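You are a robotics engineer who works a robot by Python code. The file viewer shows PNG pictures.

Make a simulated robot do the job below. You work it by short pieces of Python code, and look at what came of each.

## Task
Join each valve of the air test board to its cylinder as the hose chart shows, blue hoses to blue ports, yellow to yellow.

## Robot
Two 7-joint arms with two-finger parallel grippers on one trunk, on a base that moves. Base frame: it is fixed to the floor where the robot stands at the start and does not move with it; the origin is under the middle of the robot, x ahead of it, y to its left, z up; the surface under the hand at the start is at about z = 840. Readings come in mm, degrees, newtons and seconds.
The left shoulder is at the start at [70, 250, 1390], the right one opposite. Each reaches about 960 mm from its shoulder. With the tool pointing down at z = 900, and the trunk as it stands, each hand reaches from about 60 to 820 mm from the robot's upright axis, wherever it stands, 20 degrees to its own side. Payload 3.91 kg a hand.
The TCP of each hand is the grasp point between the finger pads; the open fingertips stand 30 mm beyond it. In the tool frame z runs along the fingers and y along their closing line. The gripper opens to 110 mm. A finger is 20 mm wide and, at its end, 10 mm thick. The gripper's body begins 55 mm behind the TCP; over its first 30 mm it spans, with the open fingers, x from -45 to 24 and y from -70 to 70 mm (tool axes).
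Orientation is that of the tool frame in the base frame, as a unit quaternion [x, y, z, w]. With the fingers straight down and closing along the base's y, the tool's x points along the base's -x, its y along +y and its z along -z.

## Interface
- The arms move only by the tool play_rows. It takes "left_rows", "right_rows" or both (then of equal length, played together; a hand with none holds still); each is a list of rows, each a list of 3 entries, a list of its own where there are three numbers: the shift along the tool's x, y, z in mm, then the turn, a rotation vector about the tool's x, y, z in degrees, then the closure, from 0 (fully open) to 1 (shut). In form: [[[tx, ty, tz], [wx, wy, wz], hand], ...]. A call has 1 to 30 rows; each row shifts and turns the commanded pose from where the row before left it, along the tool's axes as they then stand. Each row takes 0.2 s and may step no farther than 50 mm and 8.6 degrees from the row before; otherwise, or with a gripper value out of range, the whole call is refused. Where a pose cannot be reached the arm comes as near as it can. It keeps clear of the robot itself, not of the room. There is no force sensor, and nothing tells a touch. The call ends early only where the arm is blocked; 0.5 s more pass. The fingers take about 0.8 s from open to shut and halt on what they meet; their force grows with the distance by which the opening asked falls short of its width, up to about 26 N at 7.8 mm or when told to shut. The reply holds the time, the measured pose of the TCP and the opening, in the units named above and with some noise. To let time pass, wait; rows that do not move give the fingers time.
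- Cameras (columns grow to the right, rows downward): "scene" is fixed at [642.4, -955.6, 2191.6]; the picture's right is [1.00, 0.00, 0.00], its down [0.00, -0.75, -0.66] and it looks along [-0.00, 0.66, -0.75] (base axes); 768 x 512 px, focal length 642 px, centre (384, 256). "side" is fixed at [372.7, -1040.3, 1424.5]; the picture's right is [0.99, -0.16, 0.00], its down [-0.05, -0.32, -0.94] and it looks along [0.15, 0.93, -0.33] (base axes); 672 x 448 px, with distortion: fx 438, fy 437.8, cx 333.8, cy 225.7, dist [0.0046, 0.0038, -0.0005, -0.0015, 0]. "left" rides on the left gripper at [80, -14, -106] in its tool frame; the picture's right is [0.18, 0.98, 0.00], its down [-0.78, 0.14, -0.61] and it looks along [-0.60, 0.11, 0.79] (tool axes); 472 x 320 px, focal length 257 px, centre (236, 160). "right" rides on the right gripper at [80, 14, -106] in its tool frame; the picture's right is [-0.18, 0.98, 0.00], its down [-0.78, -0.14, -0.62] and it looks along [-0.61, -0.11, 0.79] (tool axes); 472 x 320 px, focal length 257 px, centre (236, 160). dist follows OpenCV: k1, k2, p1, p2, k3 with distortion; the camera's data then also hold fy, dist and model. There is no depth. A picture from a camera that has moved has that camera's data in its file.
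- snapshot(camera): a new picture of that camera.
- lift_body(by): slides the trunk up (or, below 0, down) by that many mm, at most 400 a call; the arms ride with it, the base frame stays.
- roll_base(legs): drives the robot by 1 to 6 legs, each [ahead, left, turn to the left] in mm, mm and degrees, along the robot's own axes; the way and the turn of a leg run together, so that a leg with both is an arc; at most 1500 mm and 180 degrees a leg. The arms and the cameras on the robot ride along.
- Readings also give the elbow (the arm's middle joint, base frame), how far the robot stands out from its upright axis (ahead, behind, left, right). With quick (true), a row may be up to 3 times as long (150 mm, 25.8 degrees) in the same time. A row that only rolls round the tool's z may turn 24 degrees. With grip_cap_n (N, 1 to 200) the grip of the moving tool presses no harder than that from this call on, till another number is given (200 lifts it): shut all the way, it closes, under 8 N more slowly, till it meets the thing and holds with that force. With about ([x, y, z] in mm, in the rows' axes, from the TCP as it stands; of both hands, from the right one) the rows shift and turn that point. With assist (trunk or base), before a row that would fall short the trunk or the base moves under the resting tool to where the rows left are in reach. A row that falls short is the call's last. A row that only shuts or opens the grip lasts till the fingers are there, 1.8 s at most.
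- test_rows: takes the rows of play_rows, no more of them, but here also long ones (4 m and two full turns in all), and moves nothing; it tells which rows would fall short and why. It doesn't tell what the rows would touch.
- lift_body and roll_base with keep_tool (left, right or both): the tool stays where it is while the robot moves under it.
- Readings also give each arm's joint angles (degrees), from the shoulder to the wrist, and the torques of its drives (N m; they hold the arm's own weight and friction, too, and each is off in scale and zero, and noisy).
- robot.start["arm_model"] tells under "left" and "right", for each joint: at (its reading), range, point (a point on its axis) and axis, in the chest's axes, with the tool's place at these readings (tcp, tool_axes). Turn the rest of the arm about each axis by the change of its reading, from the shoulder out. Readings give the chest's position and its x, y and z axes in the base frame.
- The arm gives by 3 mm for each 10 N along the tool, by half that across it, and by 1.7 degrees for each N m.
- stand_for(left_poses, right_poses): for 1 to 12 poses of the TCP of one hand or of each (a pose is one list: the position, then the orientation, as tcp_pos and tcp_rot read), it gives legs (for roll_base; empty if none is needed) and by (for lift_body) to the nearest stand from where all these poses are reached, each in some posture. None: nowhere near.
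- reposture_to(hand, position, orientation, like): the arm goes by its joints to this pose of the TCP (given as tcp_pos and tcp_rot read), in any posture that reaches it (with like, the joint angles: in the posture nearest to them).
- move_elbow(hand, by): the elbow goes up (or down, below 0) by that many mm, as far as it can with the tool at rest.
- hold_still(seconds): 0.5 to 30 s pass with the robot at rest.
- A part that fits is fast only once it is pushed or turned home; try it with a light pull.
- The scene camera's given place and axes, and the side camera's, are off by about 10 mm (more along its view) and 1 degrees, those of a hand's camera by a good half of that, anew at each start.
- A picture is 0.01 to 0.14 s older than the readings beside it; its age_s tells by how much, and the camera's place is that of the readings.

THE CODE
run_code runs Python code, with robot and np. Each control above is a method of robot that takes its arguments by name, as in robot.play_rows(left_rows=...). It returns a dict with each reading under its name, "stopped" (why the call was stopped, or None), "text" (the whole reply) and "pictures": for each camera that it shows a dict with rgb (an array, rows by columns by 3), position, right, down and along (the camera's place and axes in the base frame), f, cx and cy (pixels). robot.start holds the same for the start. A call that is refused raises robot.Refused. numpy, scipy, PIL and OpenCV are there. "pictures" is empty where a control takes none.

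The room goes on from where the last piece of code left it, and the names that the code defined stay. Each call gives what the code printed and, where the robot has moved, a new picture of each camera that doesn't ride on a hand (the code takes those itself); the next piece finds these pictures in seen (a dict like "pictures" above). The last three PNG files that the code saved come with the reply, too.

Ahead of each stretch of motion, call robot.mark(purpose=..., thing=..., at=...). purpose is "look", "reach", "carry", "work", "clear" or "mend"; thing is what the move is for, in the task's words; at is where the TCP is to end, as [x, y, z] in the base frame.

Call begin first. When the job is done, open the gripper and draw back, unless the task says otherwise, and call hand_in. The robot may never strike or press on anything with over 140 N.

Request:
begin()

```text
The code runs in /workdir/runs/start0.
time_s: 0.0
left_tcp_pos: [329.2, 113.8, 1461.7]
left_tcp_rot: [0.001, 1.0, 0.0, 0.0]
left_finger_gap: 110.0
left_joint angles: [114.6, 34.7, -66.4, 125.5, 129.7, -105.9, 101.0]
left_joint torques: [15.75, -1.45, 5.72, -6.13, 0.14, 0.11, -0.05]
left_elbow: [375.2, 463.8, 1538.8]
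right_tcp_pos: [322.2, -130.0, 1465.6]
right_tcp_rot: [0.0, 1.0, 0.0, -0.002]
right_finger_gap: 110.0
right_joint angles: [104.6, 32.1, -53.5, 126.6, -50.5, 115.0, -72.2]
right_joint torques: [25.32, -0.64, 3.78, -4.49, 0.1, 0.01, -0.08]
right_elbow: [400.5, -450.2, 1489.7]
trunk travel left (down, up): [-825.0, 115.0]
robot x, y, heading: [1.1, -0.6, -0.1]
stands out: [490.0, 290.0, 542.0, 532.0]
chest position: [5.6, -0.8, 1390.3]
chest axes: [[1.0, 0.0, -0.0033], [0.0, 1.0, 0.0], [0.0033, 0.0, 1.0]]
at 0 s; pictures: scene, side
```

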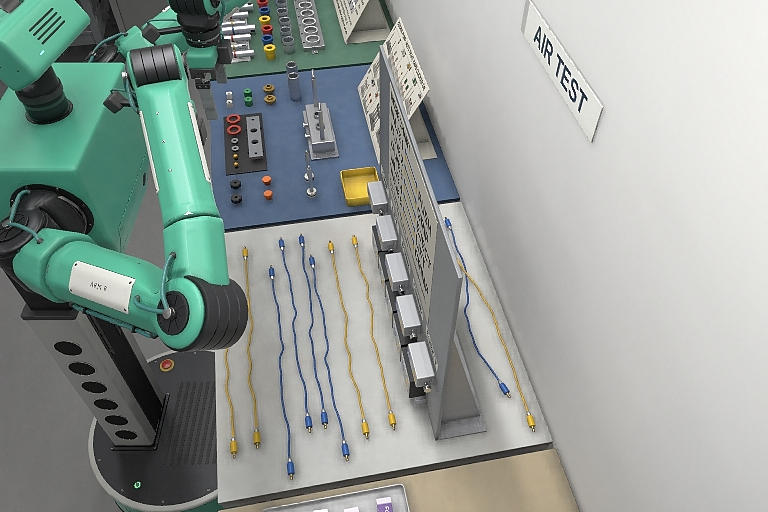

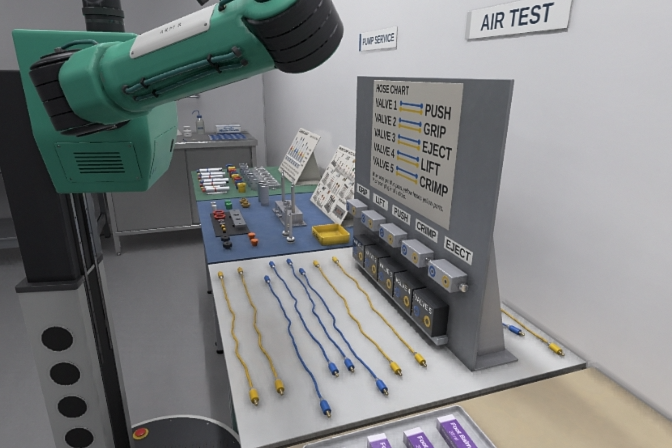

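```python
from PIL import Image
import cv2, json
print(robot.start.keys())
for k,v in robot.start.items():
    if k not in ('pictures',): print(k, v)
P={}
for c in ['scene','side','left','right']:
    r=robot.snapshot(camera=c)
    p=r['pictures'][c]; P[c]=p
    print(c,{k:v for k,v in p.items() if k!='rgb'})
def up(rgb,box,s,name):
    im=Image.fromarray(rgb).crop(box); im=im.resize((im.width*s,im.height*s),Image.BICUBIC); im.save(name)
up(P['side']['rgb'],(330,60,560,390),4,'a.png')
up(P['left']['rgb'],(0,0,472,320),2,'b.png')
up(P['right']['rgb'],(0,0,472,320),2,'c.png')
```

```text
dict_keys(['stopped', 'text', 'time_s', 'left_tcp_pos', 'left_tcp_rot', 'left_finger_gap', 'left_joint angles', 'left_joint torques', 'left_elbow', 'right_tcp_pos', 'right_tcp_rot', 'right_finger_gap', 'right_joint angles', 'right_joint torques', 'right_elbow', 'trunk travel left (down, up)', 'robot x, y, heading', 'stands out', 'chest position', 'chest axes', 'pictures', 'arm_model'])
stopped None
text time_s: 0.0
left_tcp_pos: [329.2, 113.8, 1461.7]
left_tcp_rot: [0.001, 1.0, 0.0, 0.0]
left_finger_gap: 110.0
left_joint angles: [114.6, 34.7, -66.4, 125.5, 129.7, -105.9, 101.0]
left_joint torques: [15.75, -1.45, 5.72, -6.13, 0.14, 0.11, -0.05]
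left_elbow: [375.2, 463.8, 1538.8]
right_tcp_pos: [322.2, -130.0, 1465.6]
right_tcp_rot: [0.0, 1.0, 0.0, -0.002]
right_finger_gap: 110.0
right_joint angles: [104.6, 32.1, -53.5, 126.6, -50.5, 115.0, -72.2]
right_joint torques: [25.32, -0.64, 3.78, -4.49, 0.1, 0.01, -0.08]
right_elbow: [400.5, -450.2, 1489.7]
trunk travel left (down, up): [-825.0, 115.0]
robot x, y, heading: [1.1, -0.6, -0.1]
stands out: [490.0, 290.0, 542.0, 532.0]
chest position: [5.6, -0.8, 1390.3]
chest axes: [[1.0, 0.0, -0.0033], [0.0, 1.0, 0.0], [0.0033, 0.0, 1.0]]
time_s 0.0
left_tcp_pos [329.2, 113.8, 1461.7]
left_tcp_rot [0.001, 1.0, 0.0, 0.0]
left_finger_gap 110.0
left_joint angles [114.6, 34.7, -66.4, 125.5, 129.7, -105.9, 101.0]
left_joint torques [15.75, -1.45, 5.72, -6.13, 0.14, 0.11, -0.05]
left_elbow [375.2, 463.8, 1538.8]
right_tcp_pos [322.2, -130.0, 1465.6]
right_tcp_rot [0.0, 1.0, 0.0, -0.002]
right_finger_gap 110.0
right_joint angles [104.6, 32.1, -53.5, 126.6, -50.5, 115.0, -72.2]
right_joint torques [25.32, -0.64, 3.78, -4.49, 0.1, 0.01, -0.08]
right_elbow [400.5, -450.2, 1489.7]
trunk travel left (down, up) [-825.0, 115.0]
robot x, y, heading [1.1, -0.6, -0.1]
stands out [490.0, 290.0, 542.0, 532.0]
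chest position [5.6, -0.8, 1390.3]
chest axes [[1.0, 0.0, -0.0033], [0.0, 1.0, 0.0], [0.0033, 0.0, 1.0]]
arm_model {'left': {'at': [114.56, 34.71, -66.39, 125.53, 129.67, -105.95, 100.98], 'range': [[-66.0, 170.0], [-23.0, 147.0], [-147.0, 147.0], [2.0, 144.0], [-164.0, 164.0], [-115.0, 115.0], [-172.0, 172.0]], 'point': [[65.3, 174.4, 0.6], [65.3, 250.0, 0.6], [154.9, 318.3, 41.9], [370.1, 462.7, 149.9], [363.9, 351.5, 194.7], [317.4, 114.0, 263.5], [317.8, 114.0, 208.5]], 'axis': [[0.0, -1.0, 0.0], [-0.4187, 0.0, 0.9081], [-0.7465, -0.5694, -0.3442], [0.5908, -0.3292, -0.7366], [0.1847, 0.9439, -0.2737], [-0.9817, 0.1904, -0.0058], [-0.0059, 0.0001, 1.0]], 'slides': [False, False, False, False, False, False, False], 'tcp': [318.6, 114.0, 73.5], 'tool_axes': [[-1.0, -0.0001, -0.0059], [-0.0001, 1.0, -0.0001], [0.0059, -0.0001, -1.0]]}, 'right': {'at': [104.56, 32.07, -53.45, 126.6, -50.49, 114.97, -72.21], 'range': [[-66.0, 170.0], [-23.0, 147.0], [-147.0, 147.0], [2.0, 144.0], [-164.0, 164.0], [-115.0, 115.0], [-172.0, 172.0]], 'point': [[65.3, -174.4, 0.6], [65.3, -250.0, 0.6], [163.7, -313.7, 26.4], [398.3, -448.8, 100.6], [381.6, -347.0, 162.0], [311.3, -129.8, 267.9], [311.6, -129.8, 212.9]], 'axis': [[0.0, -1.0, 0.0], [0.2547, 0.0, -0.967], [0.8195, -0.5309, 0.2158], [-0.5103, -0.5046, 0.6964], [-0.2792, 0.8631, 0.4208], [-0.9522, -0.3053, -0.0055], [0.0057, 0.0003, -1.0]], 'slides': [False, False, False, False, False, False, False], 'tcp': [312.4, -129.8, 77.9], 'tool_axes': [[-1.0, 0.0001, -0.0057], [0.0001, 1.0, 0.0003], [0.0057, 0.0003, -1.0]]}}
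scene {'position': array([ 642.4, -955.6, 2191.6]), 'right': array([1.    , 0.0033, 0.    ]), 'down': array([ 0.0025, -0.7538, -0.6571]), 'along': array([-0.0022,  0.6571, -0.7538]), 'f': 641.7, 'cx': 384.0, 'cy': 256.0, 'age_s': 0.022}
side {'position': array([  372.7, -1040.3,  1424.5]), 'right': array([ 0.9874, -0.1582,  0.    ]), 'down': array([-0.0517, -0.3228, -0.945 ]), 'along': array([ 0.1495,  0.9331, -0.3269]), 'f': 438.0, 'cx': 333.8, 'cy': 225.7, 'fy': 437.8, 'dist': array([ 0.0046,  0.0038, -0.0005, -0.0015,  0.    ]), 'model': 'radial', 'age_s': 0.041}
left {'position': array([ 248.,  100., 1568.]), 'right': array([-0.1792,  0.9838, -0.0017]), 'down': array([0.7758, 0.1424, 0.6147]), 'along': array([ 0.605 ,  0.1087, -0.7887]), 'f': 256.6, 'cx': 236.0, 'cy': 160.0, 'age_s': 0.016}
right {'position': array([ 241.9, -114.6, 1572. ]), 'right': array([1.787e-01, 9.839e-01, 5.000e-04]), 'down': array([ 0.7765, -0.1413,  0.6141]), 'along': array([ 0.6042, -0.1093, -0.7893]), 'f': 256.6, 'cx': 236.0, 'cy': 160.0, 'age_s': 0.028}
at 0 s; pictures: a.png, b.png, c.png
```

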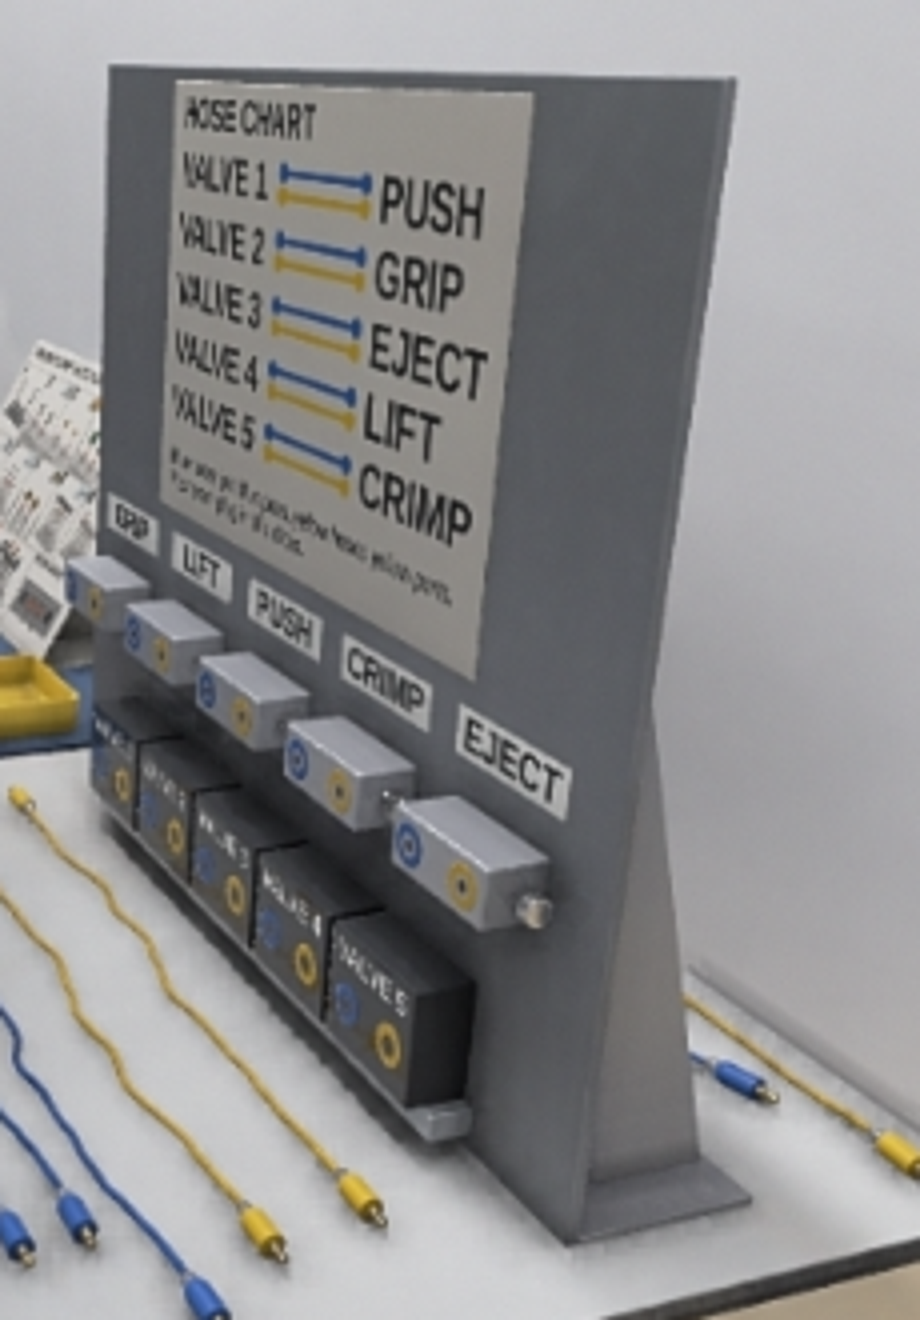

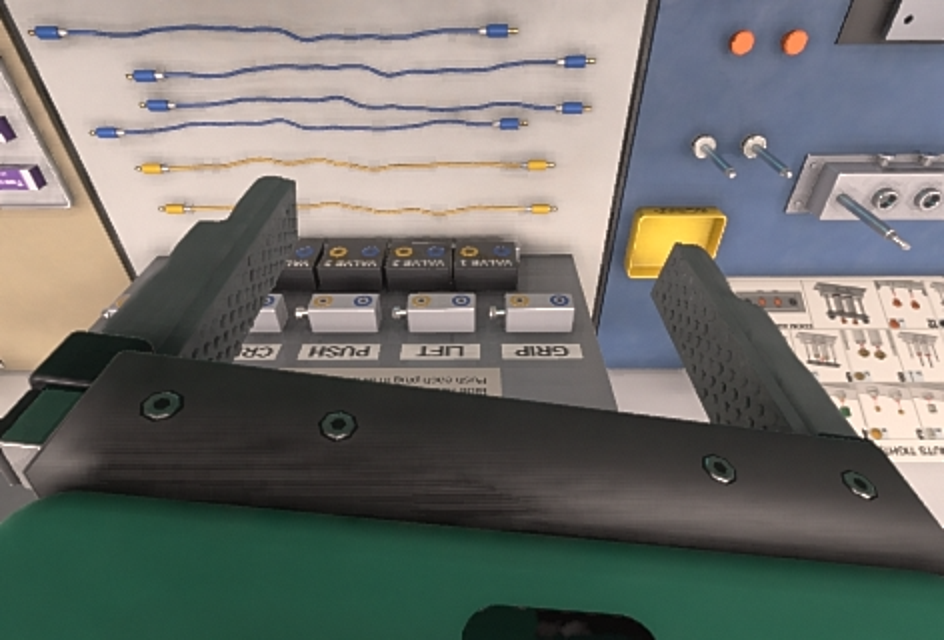

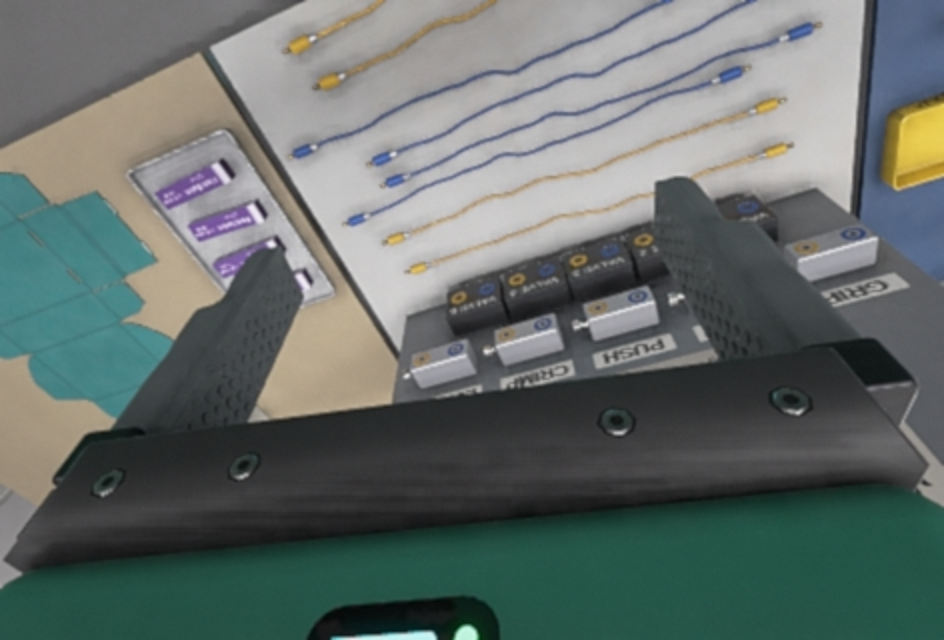

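```python
up(P['scene']['rgb'],(200,160,560,512),4,'a.png')
up(P['side']['rgb'],(200,240,600,448),4,'b.png')
up(P['left']['rgb'],(0,0,320,210),5,'c.png')
```

```text
at 0 s; pictures: a.png, b.png, c.png
```

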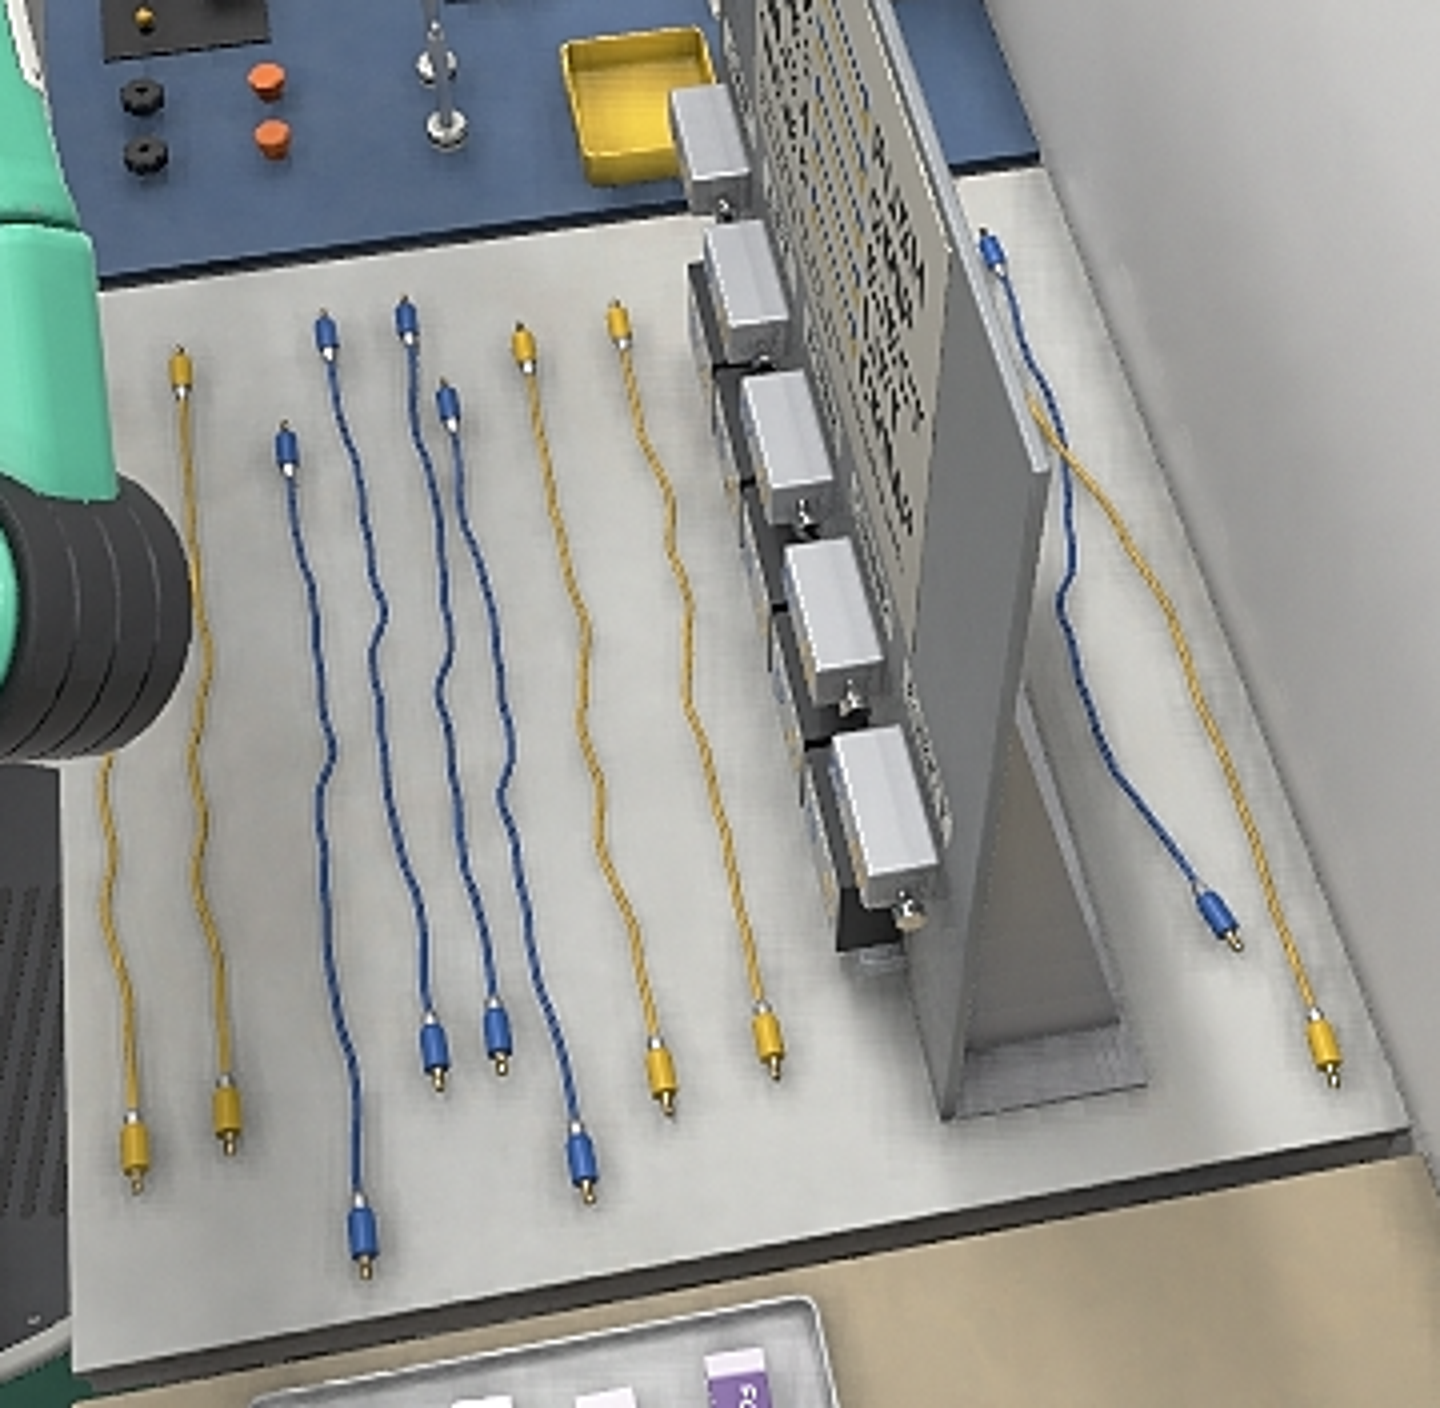

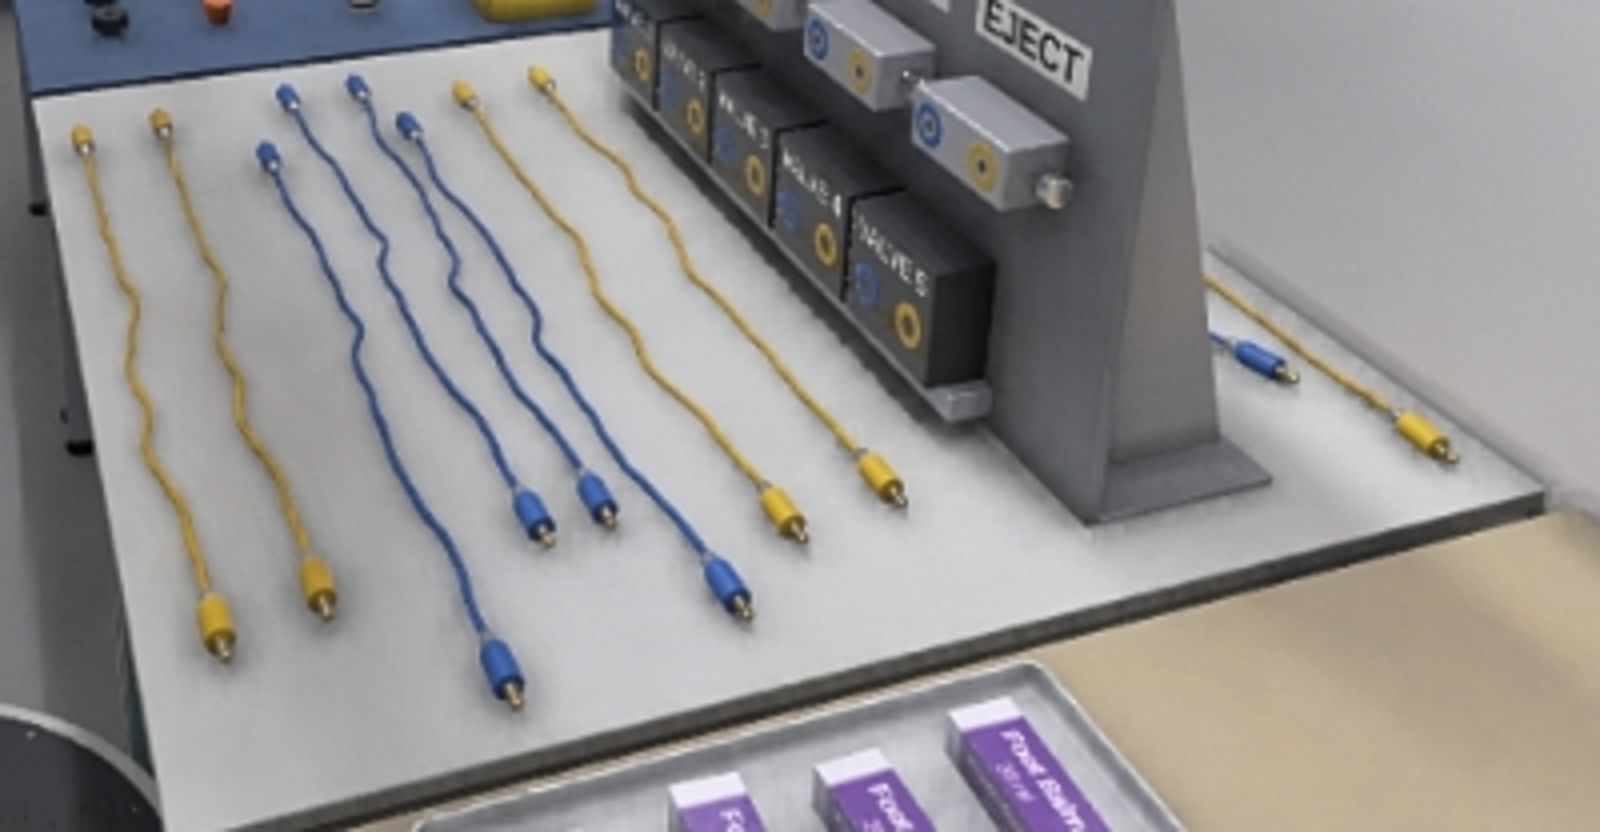

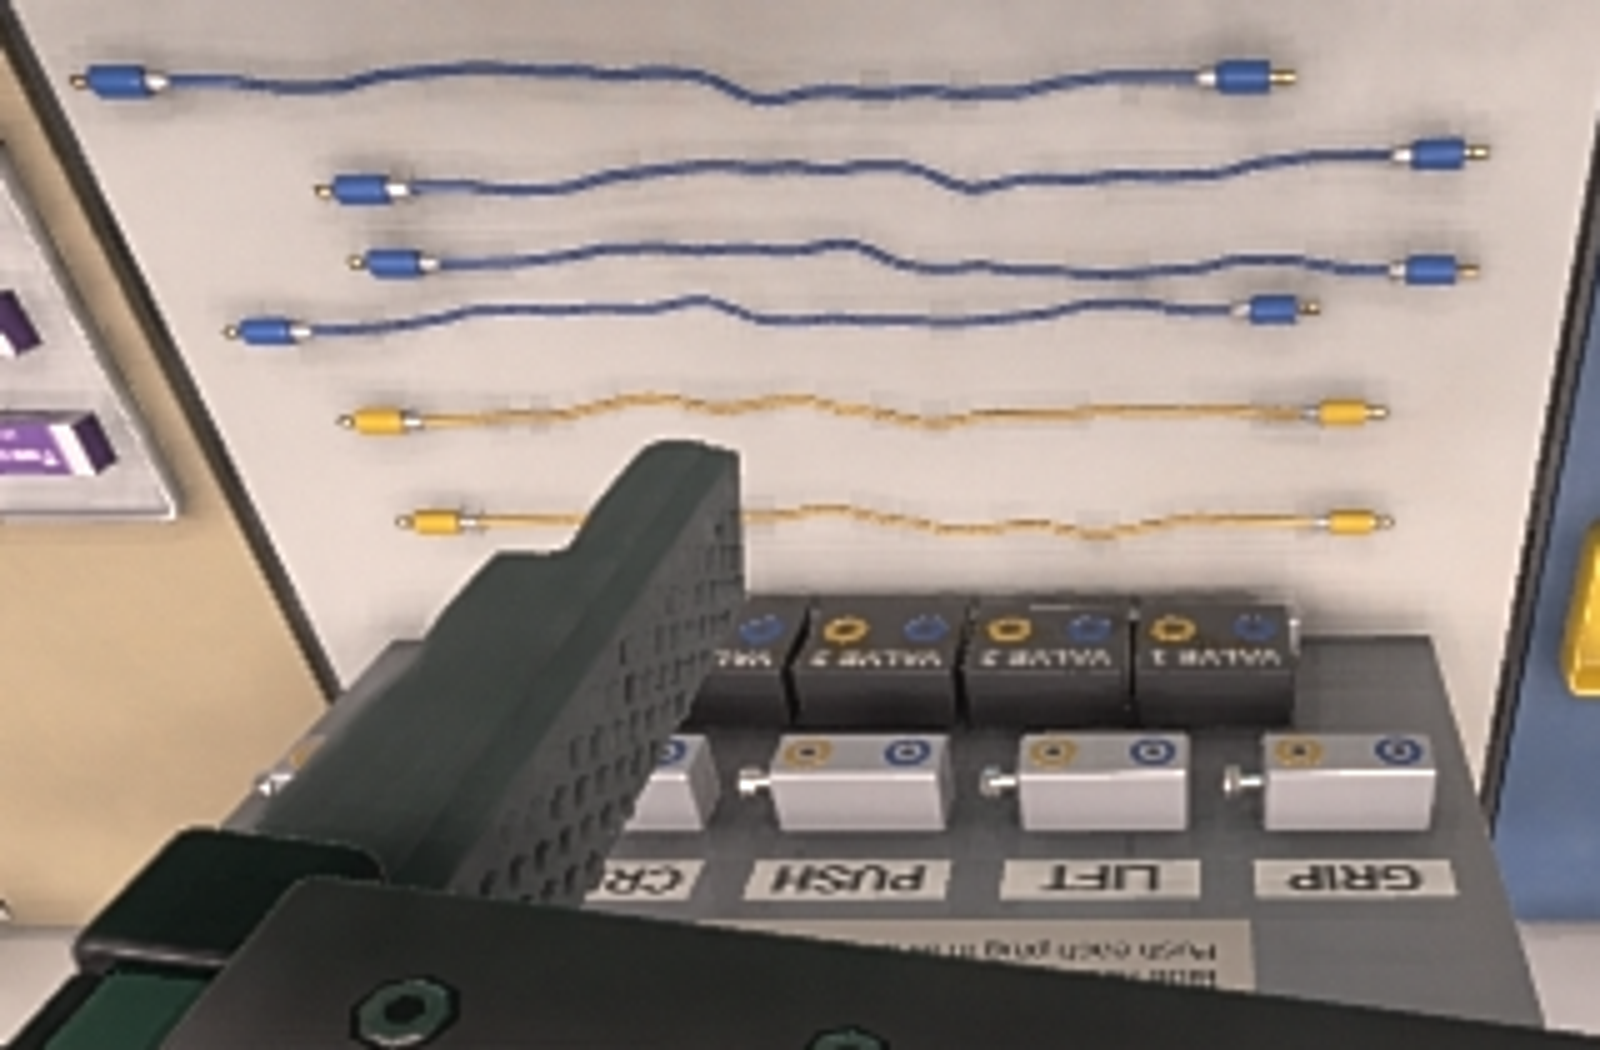

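```python
up(P['right']['rgb'],(130,0,450,210),5,'a.png')
up(P['side']['rgb'],(340,190,480,350),9,'b.png')
r=robot.snapshot(camera='left'); print(r['text'])
```

```text
taken
at 0 s; pictures: a.png, b.png
```

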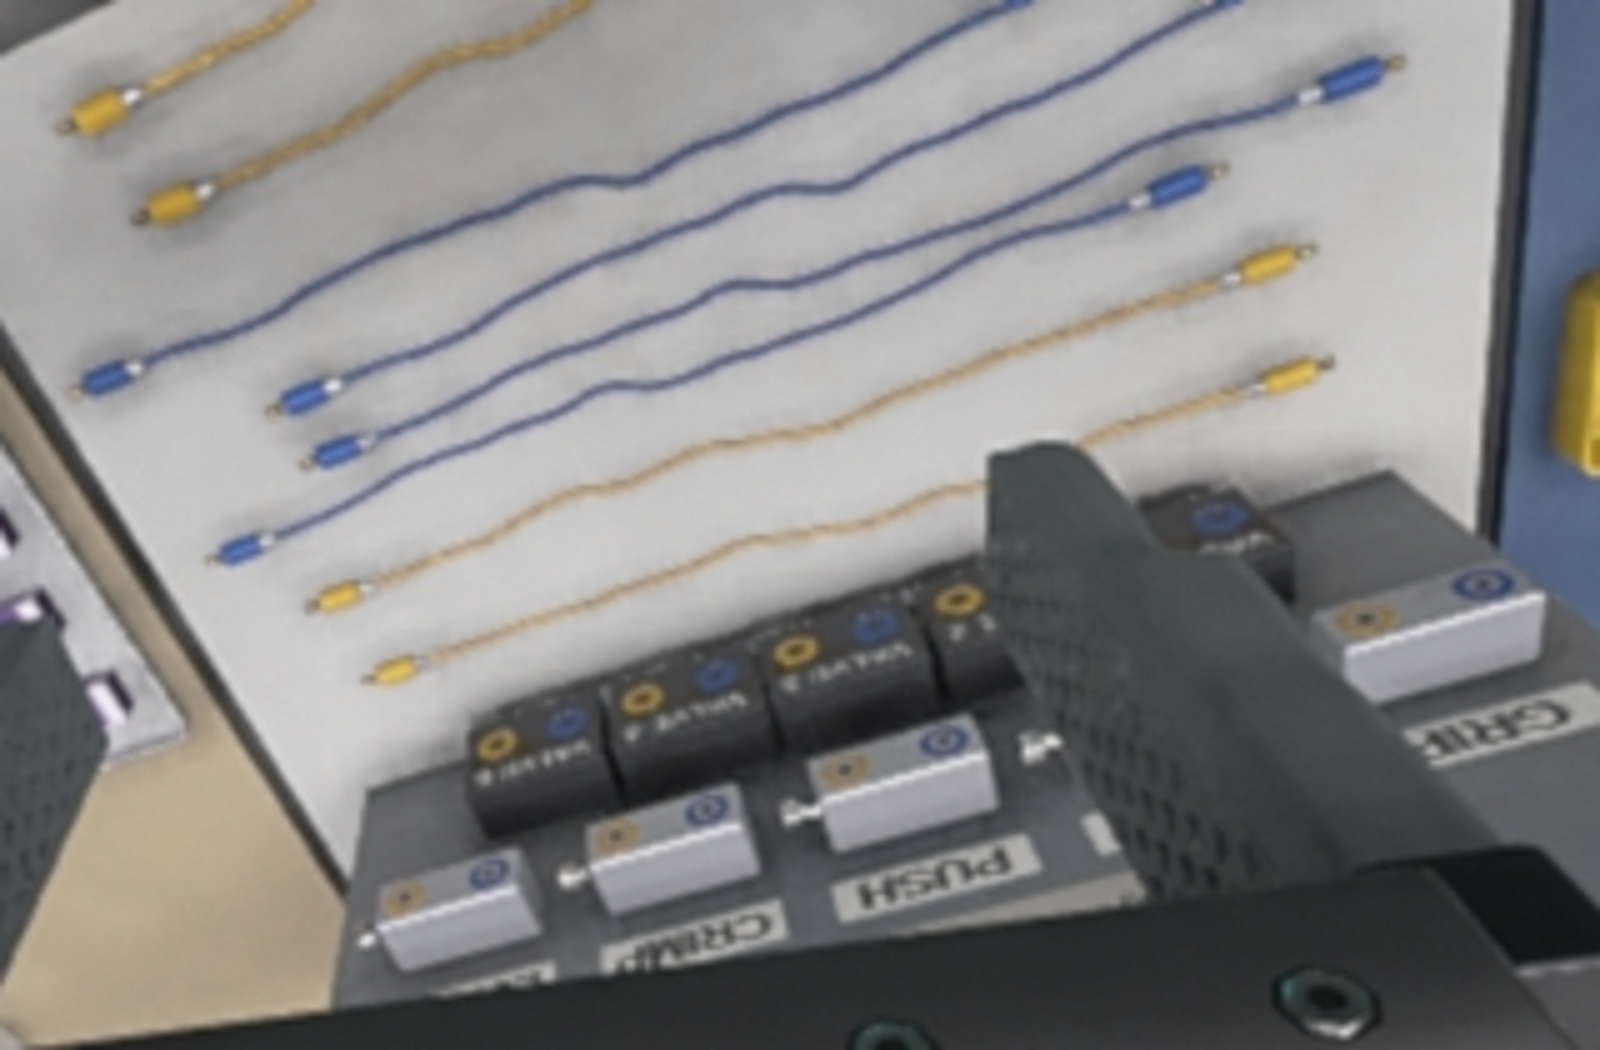

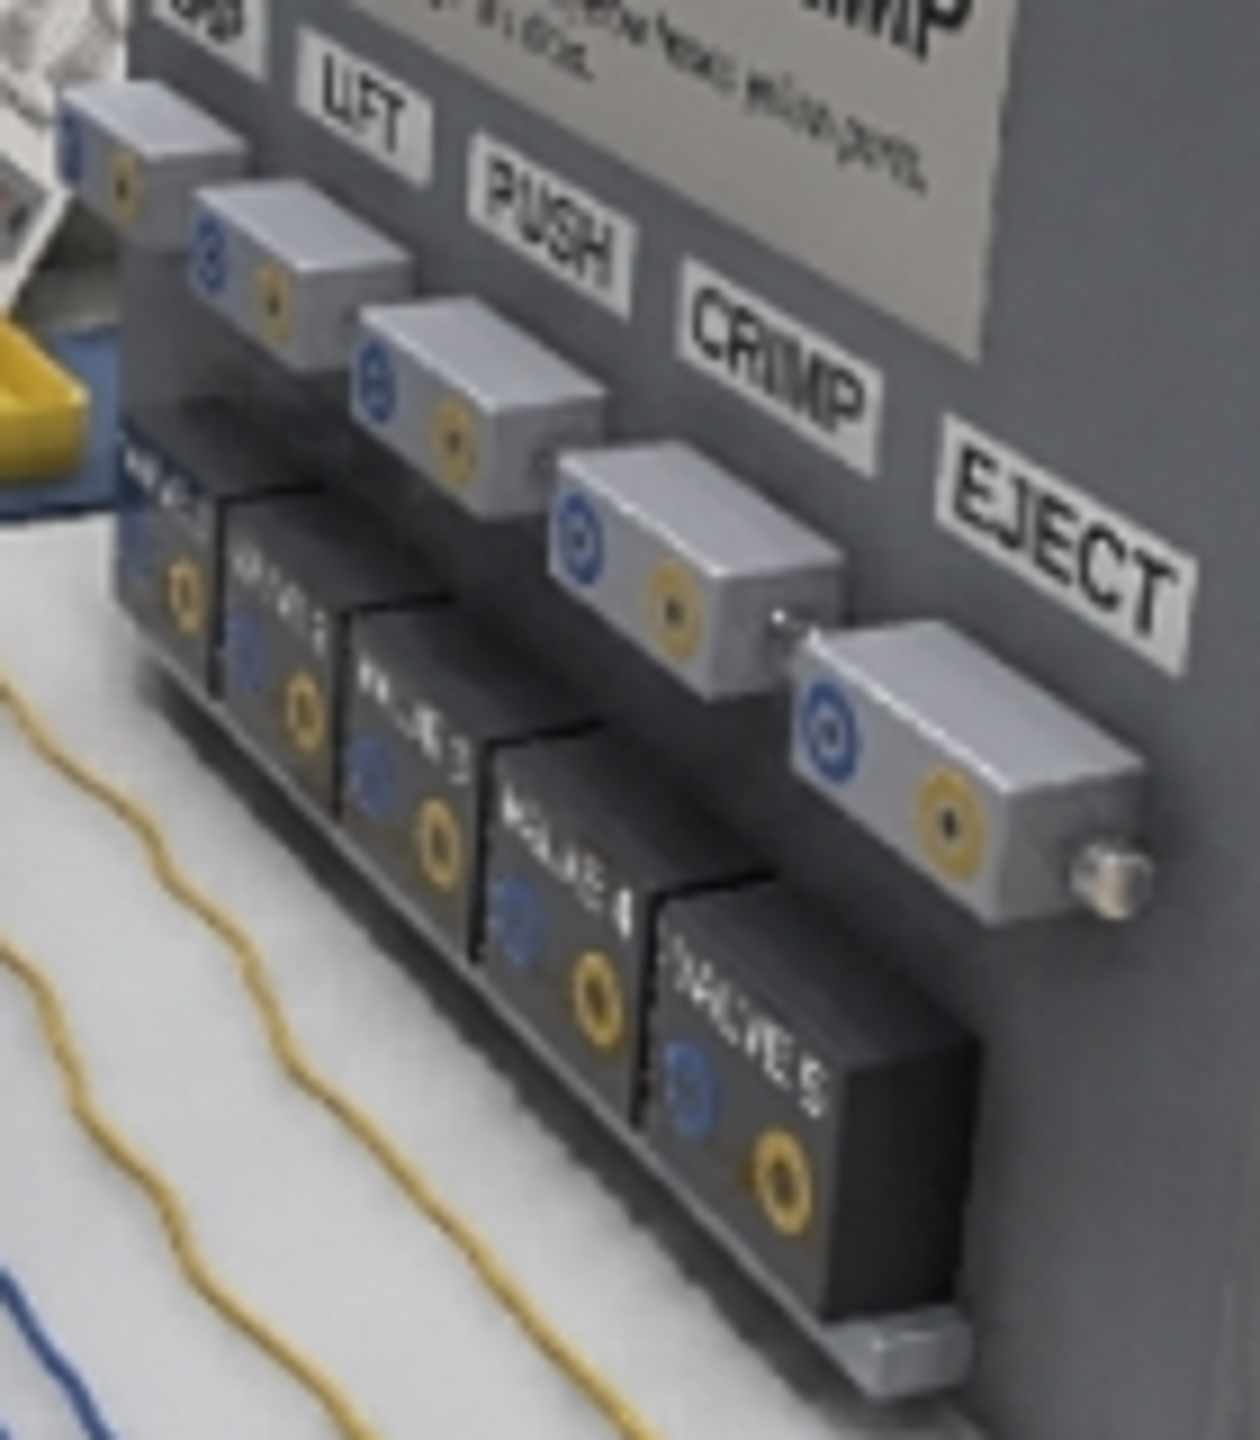

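```python
from scipy.spatial.transform import Rotation as Rot
from scipy.optimize import least_squares
np.set_printoptions(precision=2,suppress=True,linewidth=160)
obs=[]
def add(cam,o,s,d):
    for k,(x,y) in d.items(): obs.append((cam,k,o[0]+x/s,o[1]+y/s))
add('scene',(200,160),4,dict(Y1R=(134,1143),Y2R=(228,1107),Y2L=(181,369),B1R=(363,1229),B1L=(287,447),B2R=(434,1046),B2L=(326,333),B3R=(498,1029),B3L=(407,318),B4R=(583,1158),B4L=(448,403),Y3R=(662,1070),Y3L=(524,345),Y4R=(768,1032),Y4L=(619,322),B5R=(1217,912),B5L=(991,250),Y5R=(1323,1042),bc=(945,1118),tR=(1040,468)))
add('side',(200,240),4,dict(Y1R=(215,620),Y1L=(82,136),Y2R=(317,581),Y2L=(162,121),B1R=(502,668),B1L=(268,156),B2R=(535,515),B2L=(289,97),B3R=(598,496),B3L=(359,86),B4R=(728,584),B4L=(408,125),Y3R=(784,511),Y3L=(465,94),Y4R=(881,475),Y4L=(541,79),B5R=(1260,360),Y5R=(1424,434),bc=(1090,523)))
add('side',(330,60),4,dict(tR=(730,79)))
add('left',(0,0),5,dict(B1R=(118,80),B1L=(1242,77),B2R=(360,189),B2L=(1437,153),B3R=(394,262),B3L=(1431,269),B4R=(267,330),B4L=(1273,309),Y3R=(380,421),Y3L=(1345,412),Y4R=(438,522),Y4L=(1353,522),V1b=(1253,628),V1y=(1173,628),V2b=(1089,628),V2y=(1009,629),V3b=(926,628),V3y=(845,630),V4b=(760,629),GRIPb=(1398,750),GRIPy=(1298,750),LIFTb=(1152,750),LIFTy=(1053,751),PUSHb=(907,751),PUSHy=(807,751),bl=(1430,637)))
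add('right',(130,0),5,dict(Y1R=(97,112),Y2R=(172,203),B1R=(106,379),B2R=(304,397),B3R=(338,452),B3L=(1351,79),B4R=(241,549),B4L=(1178,185),Y3R=(338,597),Y3L=(1268,263),Y4R=(394,671),Y4L=(1290,376),V1b=(1219,516),V2y=(958,599),V3b=(877,625),V3y=(795,650),V4b=(716,674),V4y=(641,698),V5b=(567,721),V5y=(495,744),GRIPb=(1483,583),GRIPy=(1366,619),PUSHb=(944,740),PUSHy=(845,769),CRIMPb=(707,809),CRIMPy=(615,835),EJECTb=(489,873),EJECTy=(403,897),bl=(1392,470),bc=(368,792)))
add('side',(340,190),9,dict(GRIPb=(72,145),GRIPy=(122,186),LIFTb=(210,256),LIFTy=(273,302),PUSHb=(376,381),PUSHy=(454,441),CRIMPb=(580,539),CRIMPy=(674,611),EJECTb=(830,732),EJECTy=(949,824),V1b=(137,543),V1y=(185,596),V2b=(246,651),V2y=(304,709),V3b=(371,776),V3y=(437,844),V4b=(514,918),V4y=(597,999),V5b=(688,1088),V5y=(783,1182)))
def camR(p): 
    R=np.array([p['right'],p['down'],p['along']]).T
    u,s,vt=np.linalg.svd(R); return u@vt
def projc(p,R,C,X):
    q=(np.atleast_2d(X)-C)@R
    x=q[:,0]/q[:,2]; y=q[:,1]/q[:,2]
    if 'dist' in p:
        k1,k2,p1,p2,k3=p['dist']; r2=x*x+y*y; f=1+k1*r2+k2*r2*r2
        x,y=x*f+2*p1*x*y+p2*(r2+2*x*x), y*f+p1*(r2+2*y*y)+2*p2*x*y
    return np.stack([p['cx']+p['f']*x,p['cy']+p.get('fy',p['f'])*y],1)
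cams=['scene','side','left','right']
names=sorted({o[1] for o in obs})
def unpack(v):
    cs={}
    for i,c in enumerate(cams):
        d=v[6*i:6*i+6]; cs[c]=(camR(P[c])@Rot.from_rotvec(np.radians(d[3:])).as_matrix(),P[c]['position']+d[:3])
    return cs,{n:v[24+3*i:27+3*i] for i,n in enumerate(names)}
plugs=[n for n in names if n[0] in 'YB' and n[-1] in 'LR']
def res(v):
    cs,pts=unpack(v); r=[]
    for c,n,u,w in obs: r+=list((projc(P[c],*cs[c],pts[n])[0]-[u,w])/0.3)
    for i,c in enumerate(cams):
        s=(10,1) if i<2 else (4,0.5)
        r+=list(v[6*i:6*i+3]/s[0])+list(v[6*i+3:6*i+6]/s[1])
    for n in plugs: r.append((pts[n][2]-v[-1])/0.3)
    r.append((v[-1]-848)/10)
    return np.array(r)
v0=np.r_[np.zeros(24),np.tile([600,0,900.],len(names)),848]
s=least_squares(res,v0,loss='soft_l1')
CS,PT=unpack(s.x)
print(s.x[:24].reshape(4,6),s.x[-1],np.sqrt(np.mean(s.fun**2)))
for n in names: print(n,PT[n])
for h in ['Y1','Y2','B1','B2','B3','B4','Y3','Y4','B5']: print(h,np.linalg.norm(PT[h+'L']-PT[h+'R']))
```

```text
[[ 3.42 -4.04  1.51 -0.12  0.44 -0.11]
 [-5.53  0.53  1.56 -0.04 -0.41 -0.9 ]
 [ 0.67 -1.81 -1.   -0.25  0.09 -0.12]
 [-0.41  2.57  0.03 -0.16 -0.17 -0.05]] 850.9334558535483 0.38294321404205334
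B1L [351.67 147.06 850.94]
B1R [ 454.46 -397.84  850.9 ]
B2L [367.37 251.55 850.93]
B2R [ 485.02 -290.79  850.83]
B3L [422.83 266.04 850.94]
B3R [ 520.19 -280.28  850.89]
B4L [457.72 187.58 850.95]
B4R [ 570.99 -356.51  850.85]
B5L [840.79 335.53 850.93]
B5R [ 938.26 -204.06  850.92]
CRIMPb [ 684.3   -96.68 1026.78]
CRIMPy [ 693.25 -148.3  1027.39]
EJECTb [ 707.83 -222.16 1027.03]
EJECTy [ 716.61 -274.16 1027.66]
GRIPb [ 612.87  279.4  1027.43]
GRIPy [ 621.99  228.17 1028.3 ]
LIFTb [ 636.73  154.11 1026.63]
LIFTy [ 646.09  103.57 1027.58]
PUSHb [ 660.11   28.91 1027.42]
PUSHy [ 669.9   -22.24 1027.29]
V1b [626.51 211.23 902.43]
V1y [634.88 164.13 902.37]
V2b [644.46 114.92 902.88]
V2y [653.09  67.8  903.28]
V3b [662.47  19.77 902.45]
V3y [671.02 -28.37 903.05]
V4b [679.49 -77.62 903.76]
V4y [ 688.85 -125.15  903.21]
V5b [ 698.34 -173.38  902.74]
V5y [ 706.95 -221.54  903.3 ]
Y1L [212.46 197.89 850.93]
Y1R [ 324.47 -349.47  851.08]
Y2L [270.28 217.27 850.95]
Y2R [ 372.75 -327.96  850.96]
Y3L [506.95 240.75 850.92]
Y3R [ 613.83 -305.3   850.91]
Y4L [572.71 263.19 850.92]
Y4R [ 673.86 -282.75  851.  ]
Y5R [ 988.81 -286.82  850.98]
bc [ 771.95 -329.6   845.68]
bl [644.59 335.03 846.68]
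tR [ 769.48 -331.38 1420.44]
Y1 558.7014660681111
Y2 554.7762197807513
B1 554.5032393743227
B2 554.9507737413184
B3 554.9278263805771
B4 555.7532254613824
Y3 556.4067226169153
Y4 555.2372561552281
B5 548.3262259206116
at 0 s; pictures: none, as the robot has not moved
```

```python
ports=[n for n in names if n[-1] in 'by' and n not in('bl',)]
A=np.array([PT[n] for n in ports]); c=A.mean(0); uu=np.linalg.svd(A[:,:2]-c[:2])[2][0]; uu*=np.sign(uu[1])
YAW=np.degrees(np.arctan2(-uu[0],uu[1])); print(YAW)
RB=Rot.from_euler('z',YAW,degrees=True).as_matrix()
toB=lambda X: np.asarray(X,float)@RB
toW=lambda X: np.asarray(X,float)@RB.T
for n in names: print(n,toB(PT[n]))
def ray(p,R,C,u,v):
    d=R@np.array([(u-p['cx'])/p['f'],(v-p['cy'])/p.get('fy',p['f']),1]); return d/np.linalg.norm(d)
def onz(cam,u,v,z):
    R,C=CS[cam]; d=ray(P[cam],R,C,u,v); return C+d*(z-C[2])/d[2]
for nm,(x,y) in dict(farR=(1410,1130),farL=(1043,167),nearR=(73,1372),nearM=(60,770),leftedge=(100,292),footR=(1146,1085),foot2=(1118,1022),tanwall=(1422,1157),tannear=(75,1405),tray=(815,1297),Y5a=(1033,400),Y5b=(1175,625),Y5c=(1250,820),B5a=(1115,775),B5b=(1062,600)).items():
    print(nm,toB(onz('scene',200+x/4,160+y/4,844)))
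up(P['scene']['rgb'],(60,300,300,512),5,'a.png')
up(P['side']['rgb'],(0,200,300,448),4,'b.png')
up(P['scene']['rgb'],(100,0,300,130),6,'c.png')
```

```text
10.627982966570539
B1L [372.76  79.68 850.94]
B1R [ 373.29 -474.83  850.9 ]
B2L [407.46 179.48 850.93]
B2R [ 423.07 -375.25  850.83]
B3L [464.65 183.5  850.94]
B3R [ 459.58 -371.41  850.89]
B4L [484.46  99.95 850.95]
B4R [ 495.44 -455.7   850.85]
B5L [888.24 174.71 850.93]
B5R [ 884.53 -373.61  850.92]
CRIMPb [ 654.73 -221.23 1026.78]
CRIMPy [ 654.01 -273.61 1027.39]
EJECTb [ 654.71 -348.89 1027.03]
EJECTy [ 653.75 -401.63 1027.66]
GRIPb [ 653.89  161.58 1027.43]
GRIPy [ 653.4   109.54 1028.3 ]
LIFTb [ 654.23   34.03 1026.63]
LIFTy [ 654.11  -17.36 1027.58]
PUSHb [ 654.12  -93.33 1027.42]
PUSHy [ 654.3  -145.41 1027.29]
V1b [654.72  92.06 902.43]
V1y [654.26  44.22 902.37]
V2b [654.59  -5.91 902.88]
V2y [654.39 -53.81 903.28]
V3b [ 654.76 -102.75  902.45]
V3y [ 654.28 -151.65  903.05]
V4b [ 653.52 -201.61  903.76]
V4y [ 653.95 -250.05  903.21]
V5b [ 654.38 -299.2   902.74]
V5y [ 653.96 -348.12  903.3 ]
Y1L [245.31 155.31 850.93]
Y1R [ 254.45 -403.32  851.08]
Y2L [305.72 163.7  850.95]
Y2R [ 305.87 -391.08  850.96]
Y3L [542.66 143.12 850.92]
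Y3R [ 546.99 -413.27  850.91]
Y4L [611.43 153.05 850.92]
Y4R [ 610.15 -402.18  851.  ]
Y5R [ 918.95 -464.27  850.98]
bc [ 697.92 -466.31  845.68]
bl [695.32 210.4  846.68]
tR [ 695.17 -467.61 1420.44]
farR [ 951.1  -520.71  844.  ]
farL [950.54 258.22 844.  ]
nearR [ 217.81 -520.83  844.  ]
nearM [ 216.78 -147.29  844.  ]
leftedge [251.06 254.4  844.  ]
footR [ 814.07 -468.15  844.  ]
foot2 [ 809.39 -427.98  844.  ]
tanwall [ 952.05 -536.94  844.  ]
tannear [ 218.51 -538.17  844.  ]
tray [ 605.95 -552.51  844.  ]
Y5a [883.25  35.86 844.  ]
Y5b [ 923.83 -165.66  844.  ]
Y5c [ 925.9  -313.52  844.  ]
B5a [ 854.08 -267.83  844.  ]
B5b [ 857.41 -133.31  844.  ]
at 0 s; pictures: a.png, b.png, c.png
```

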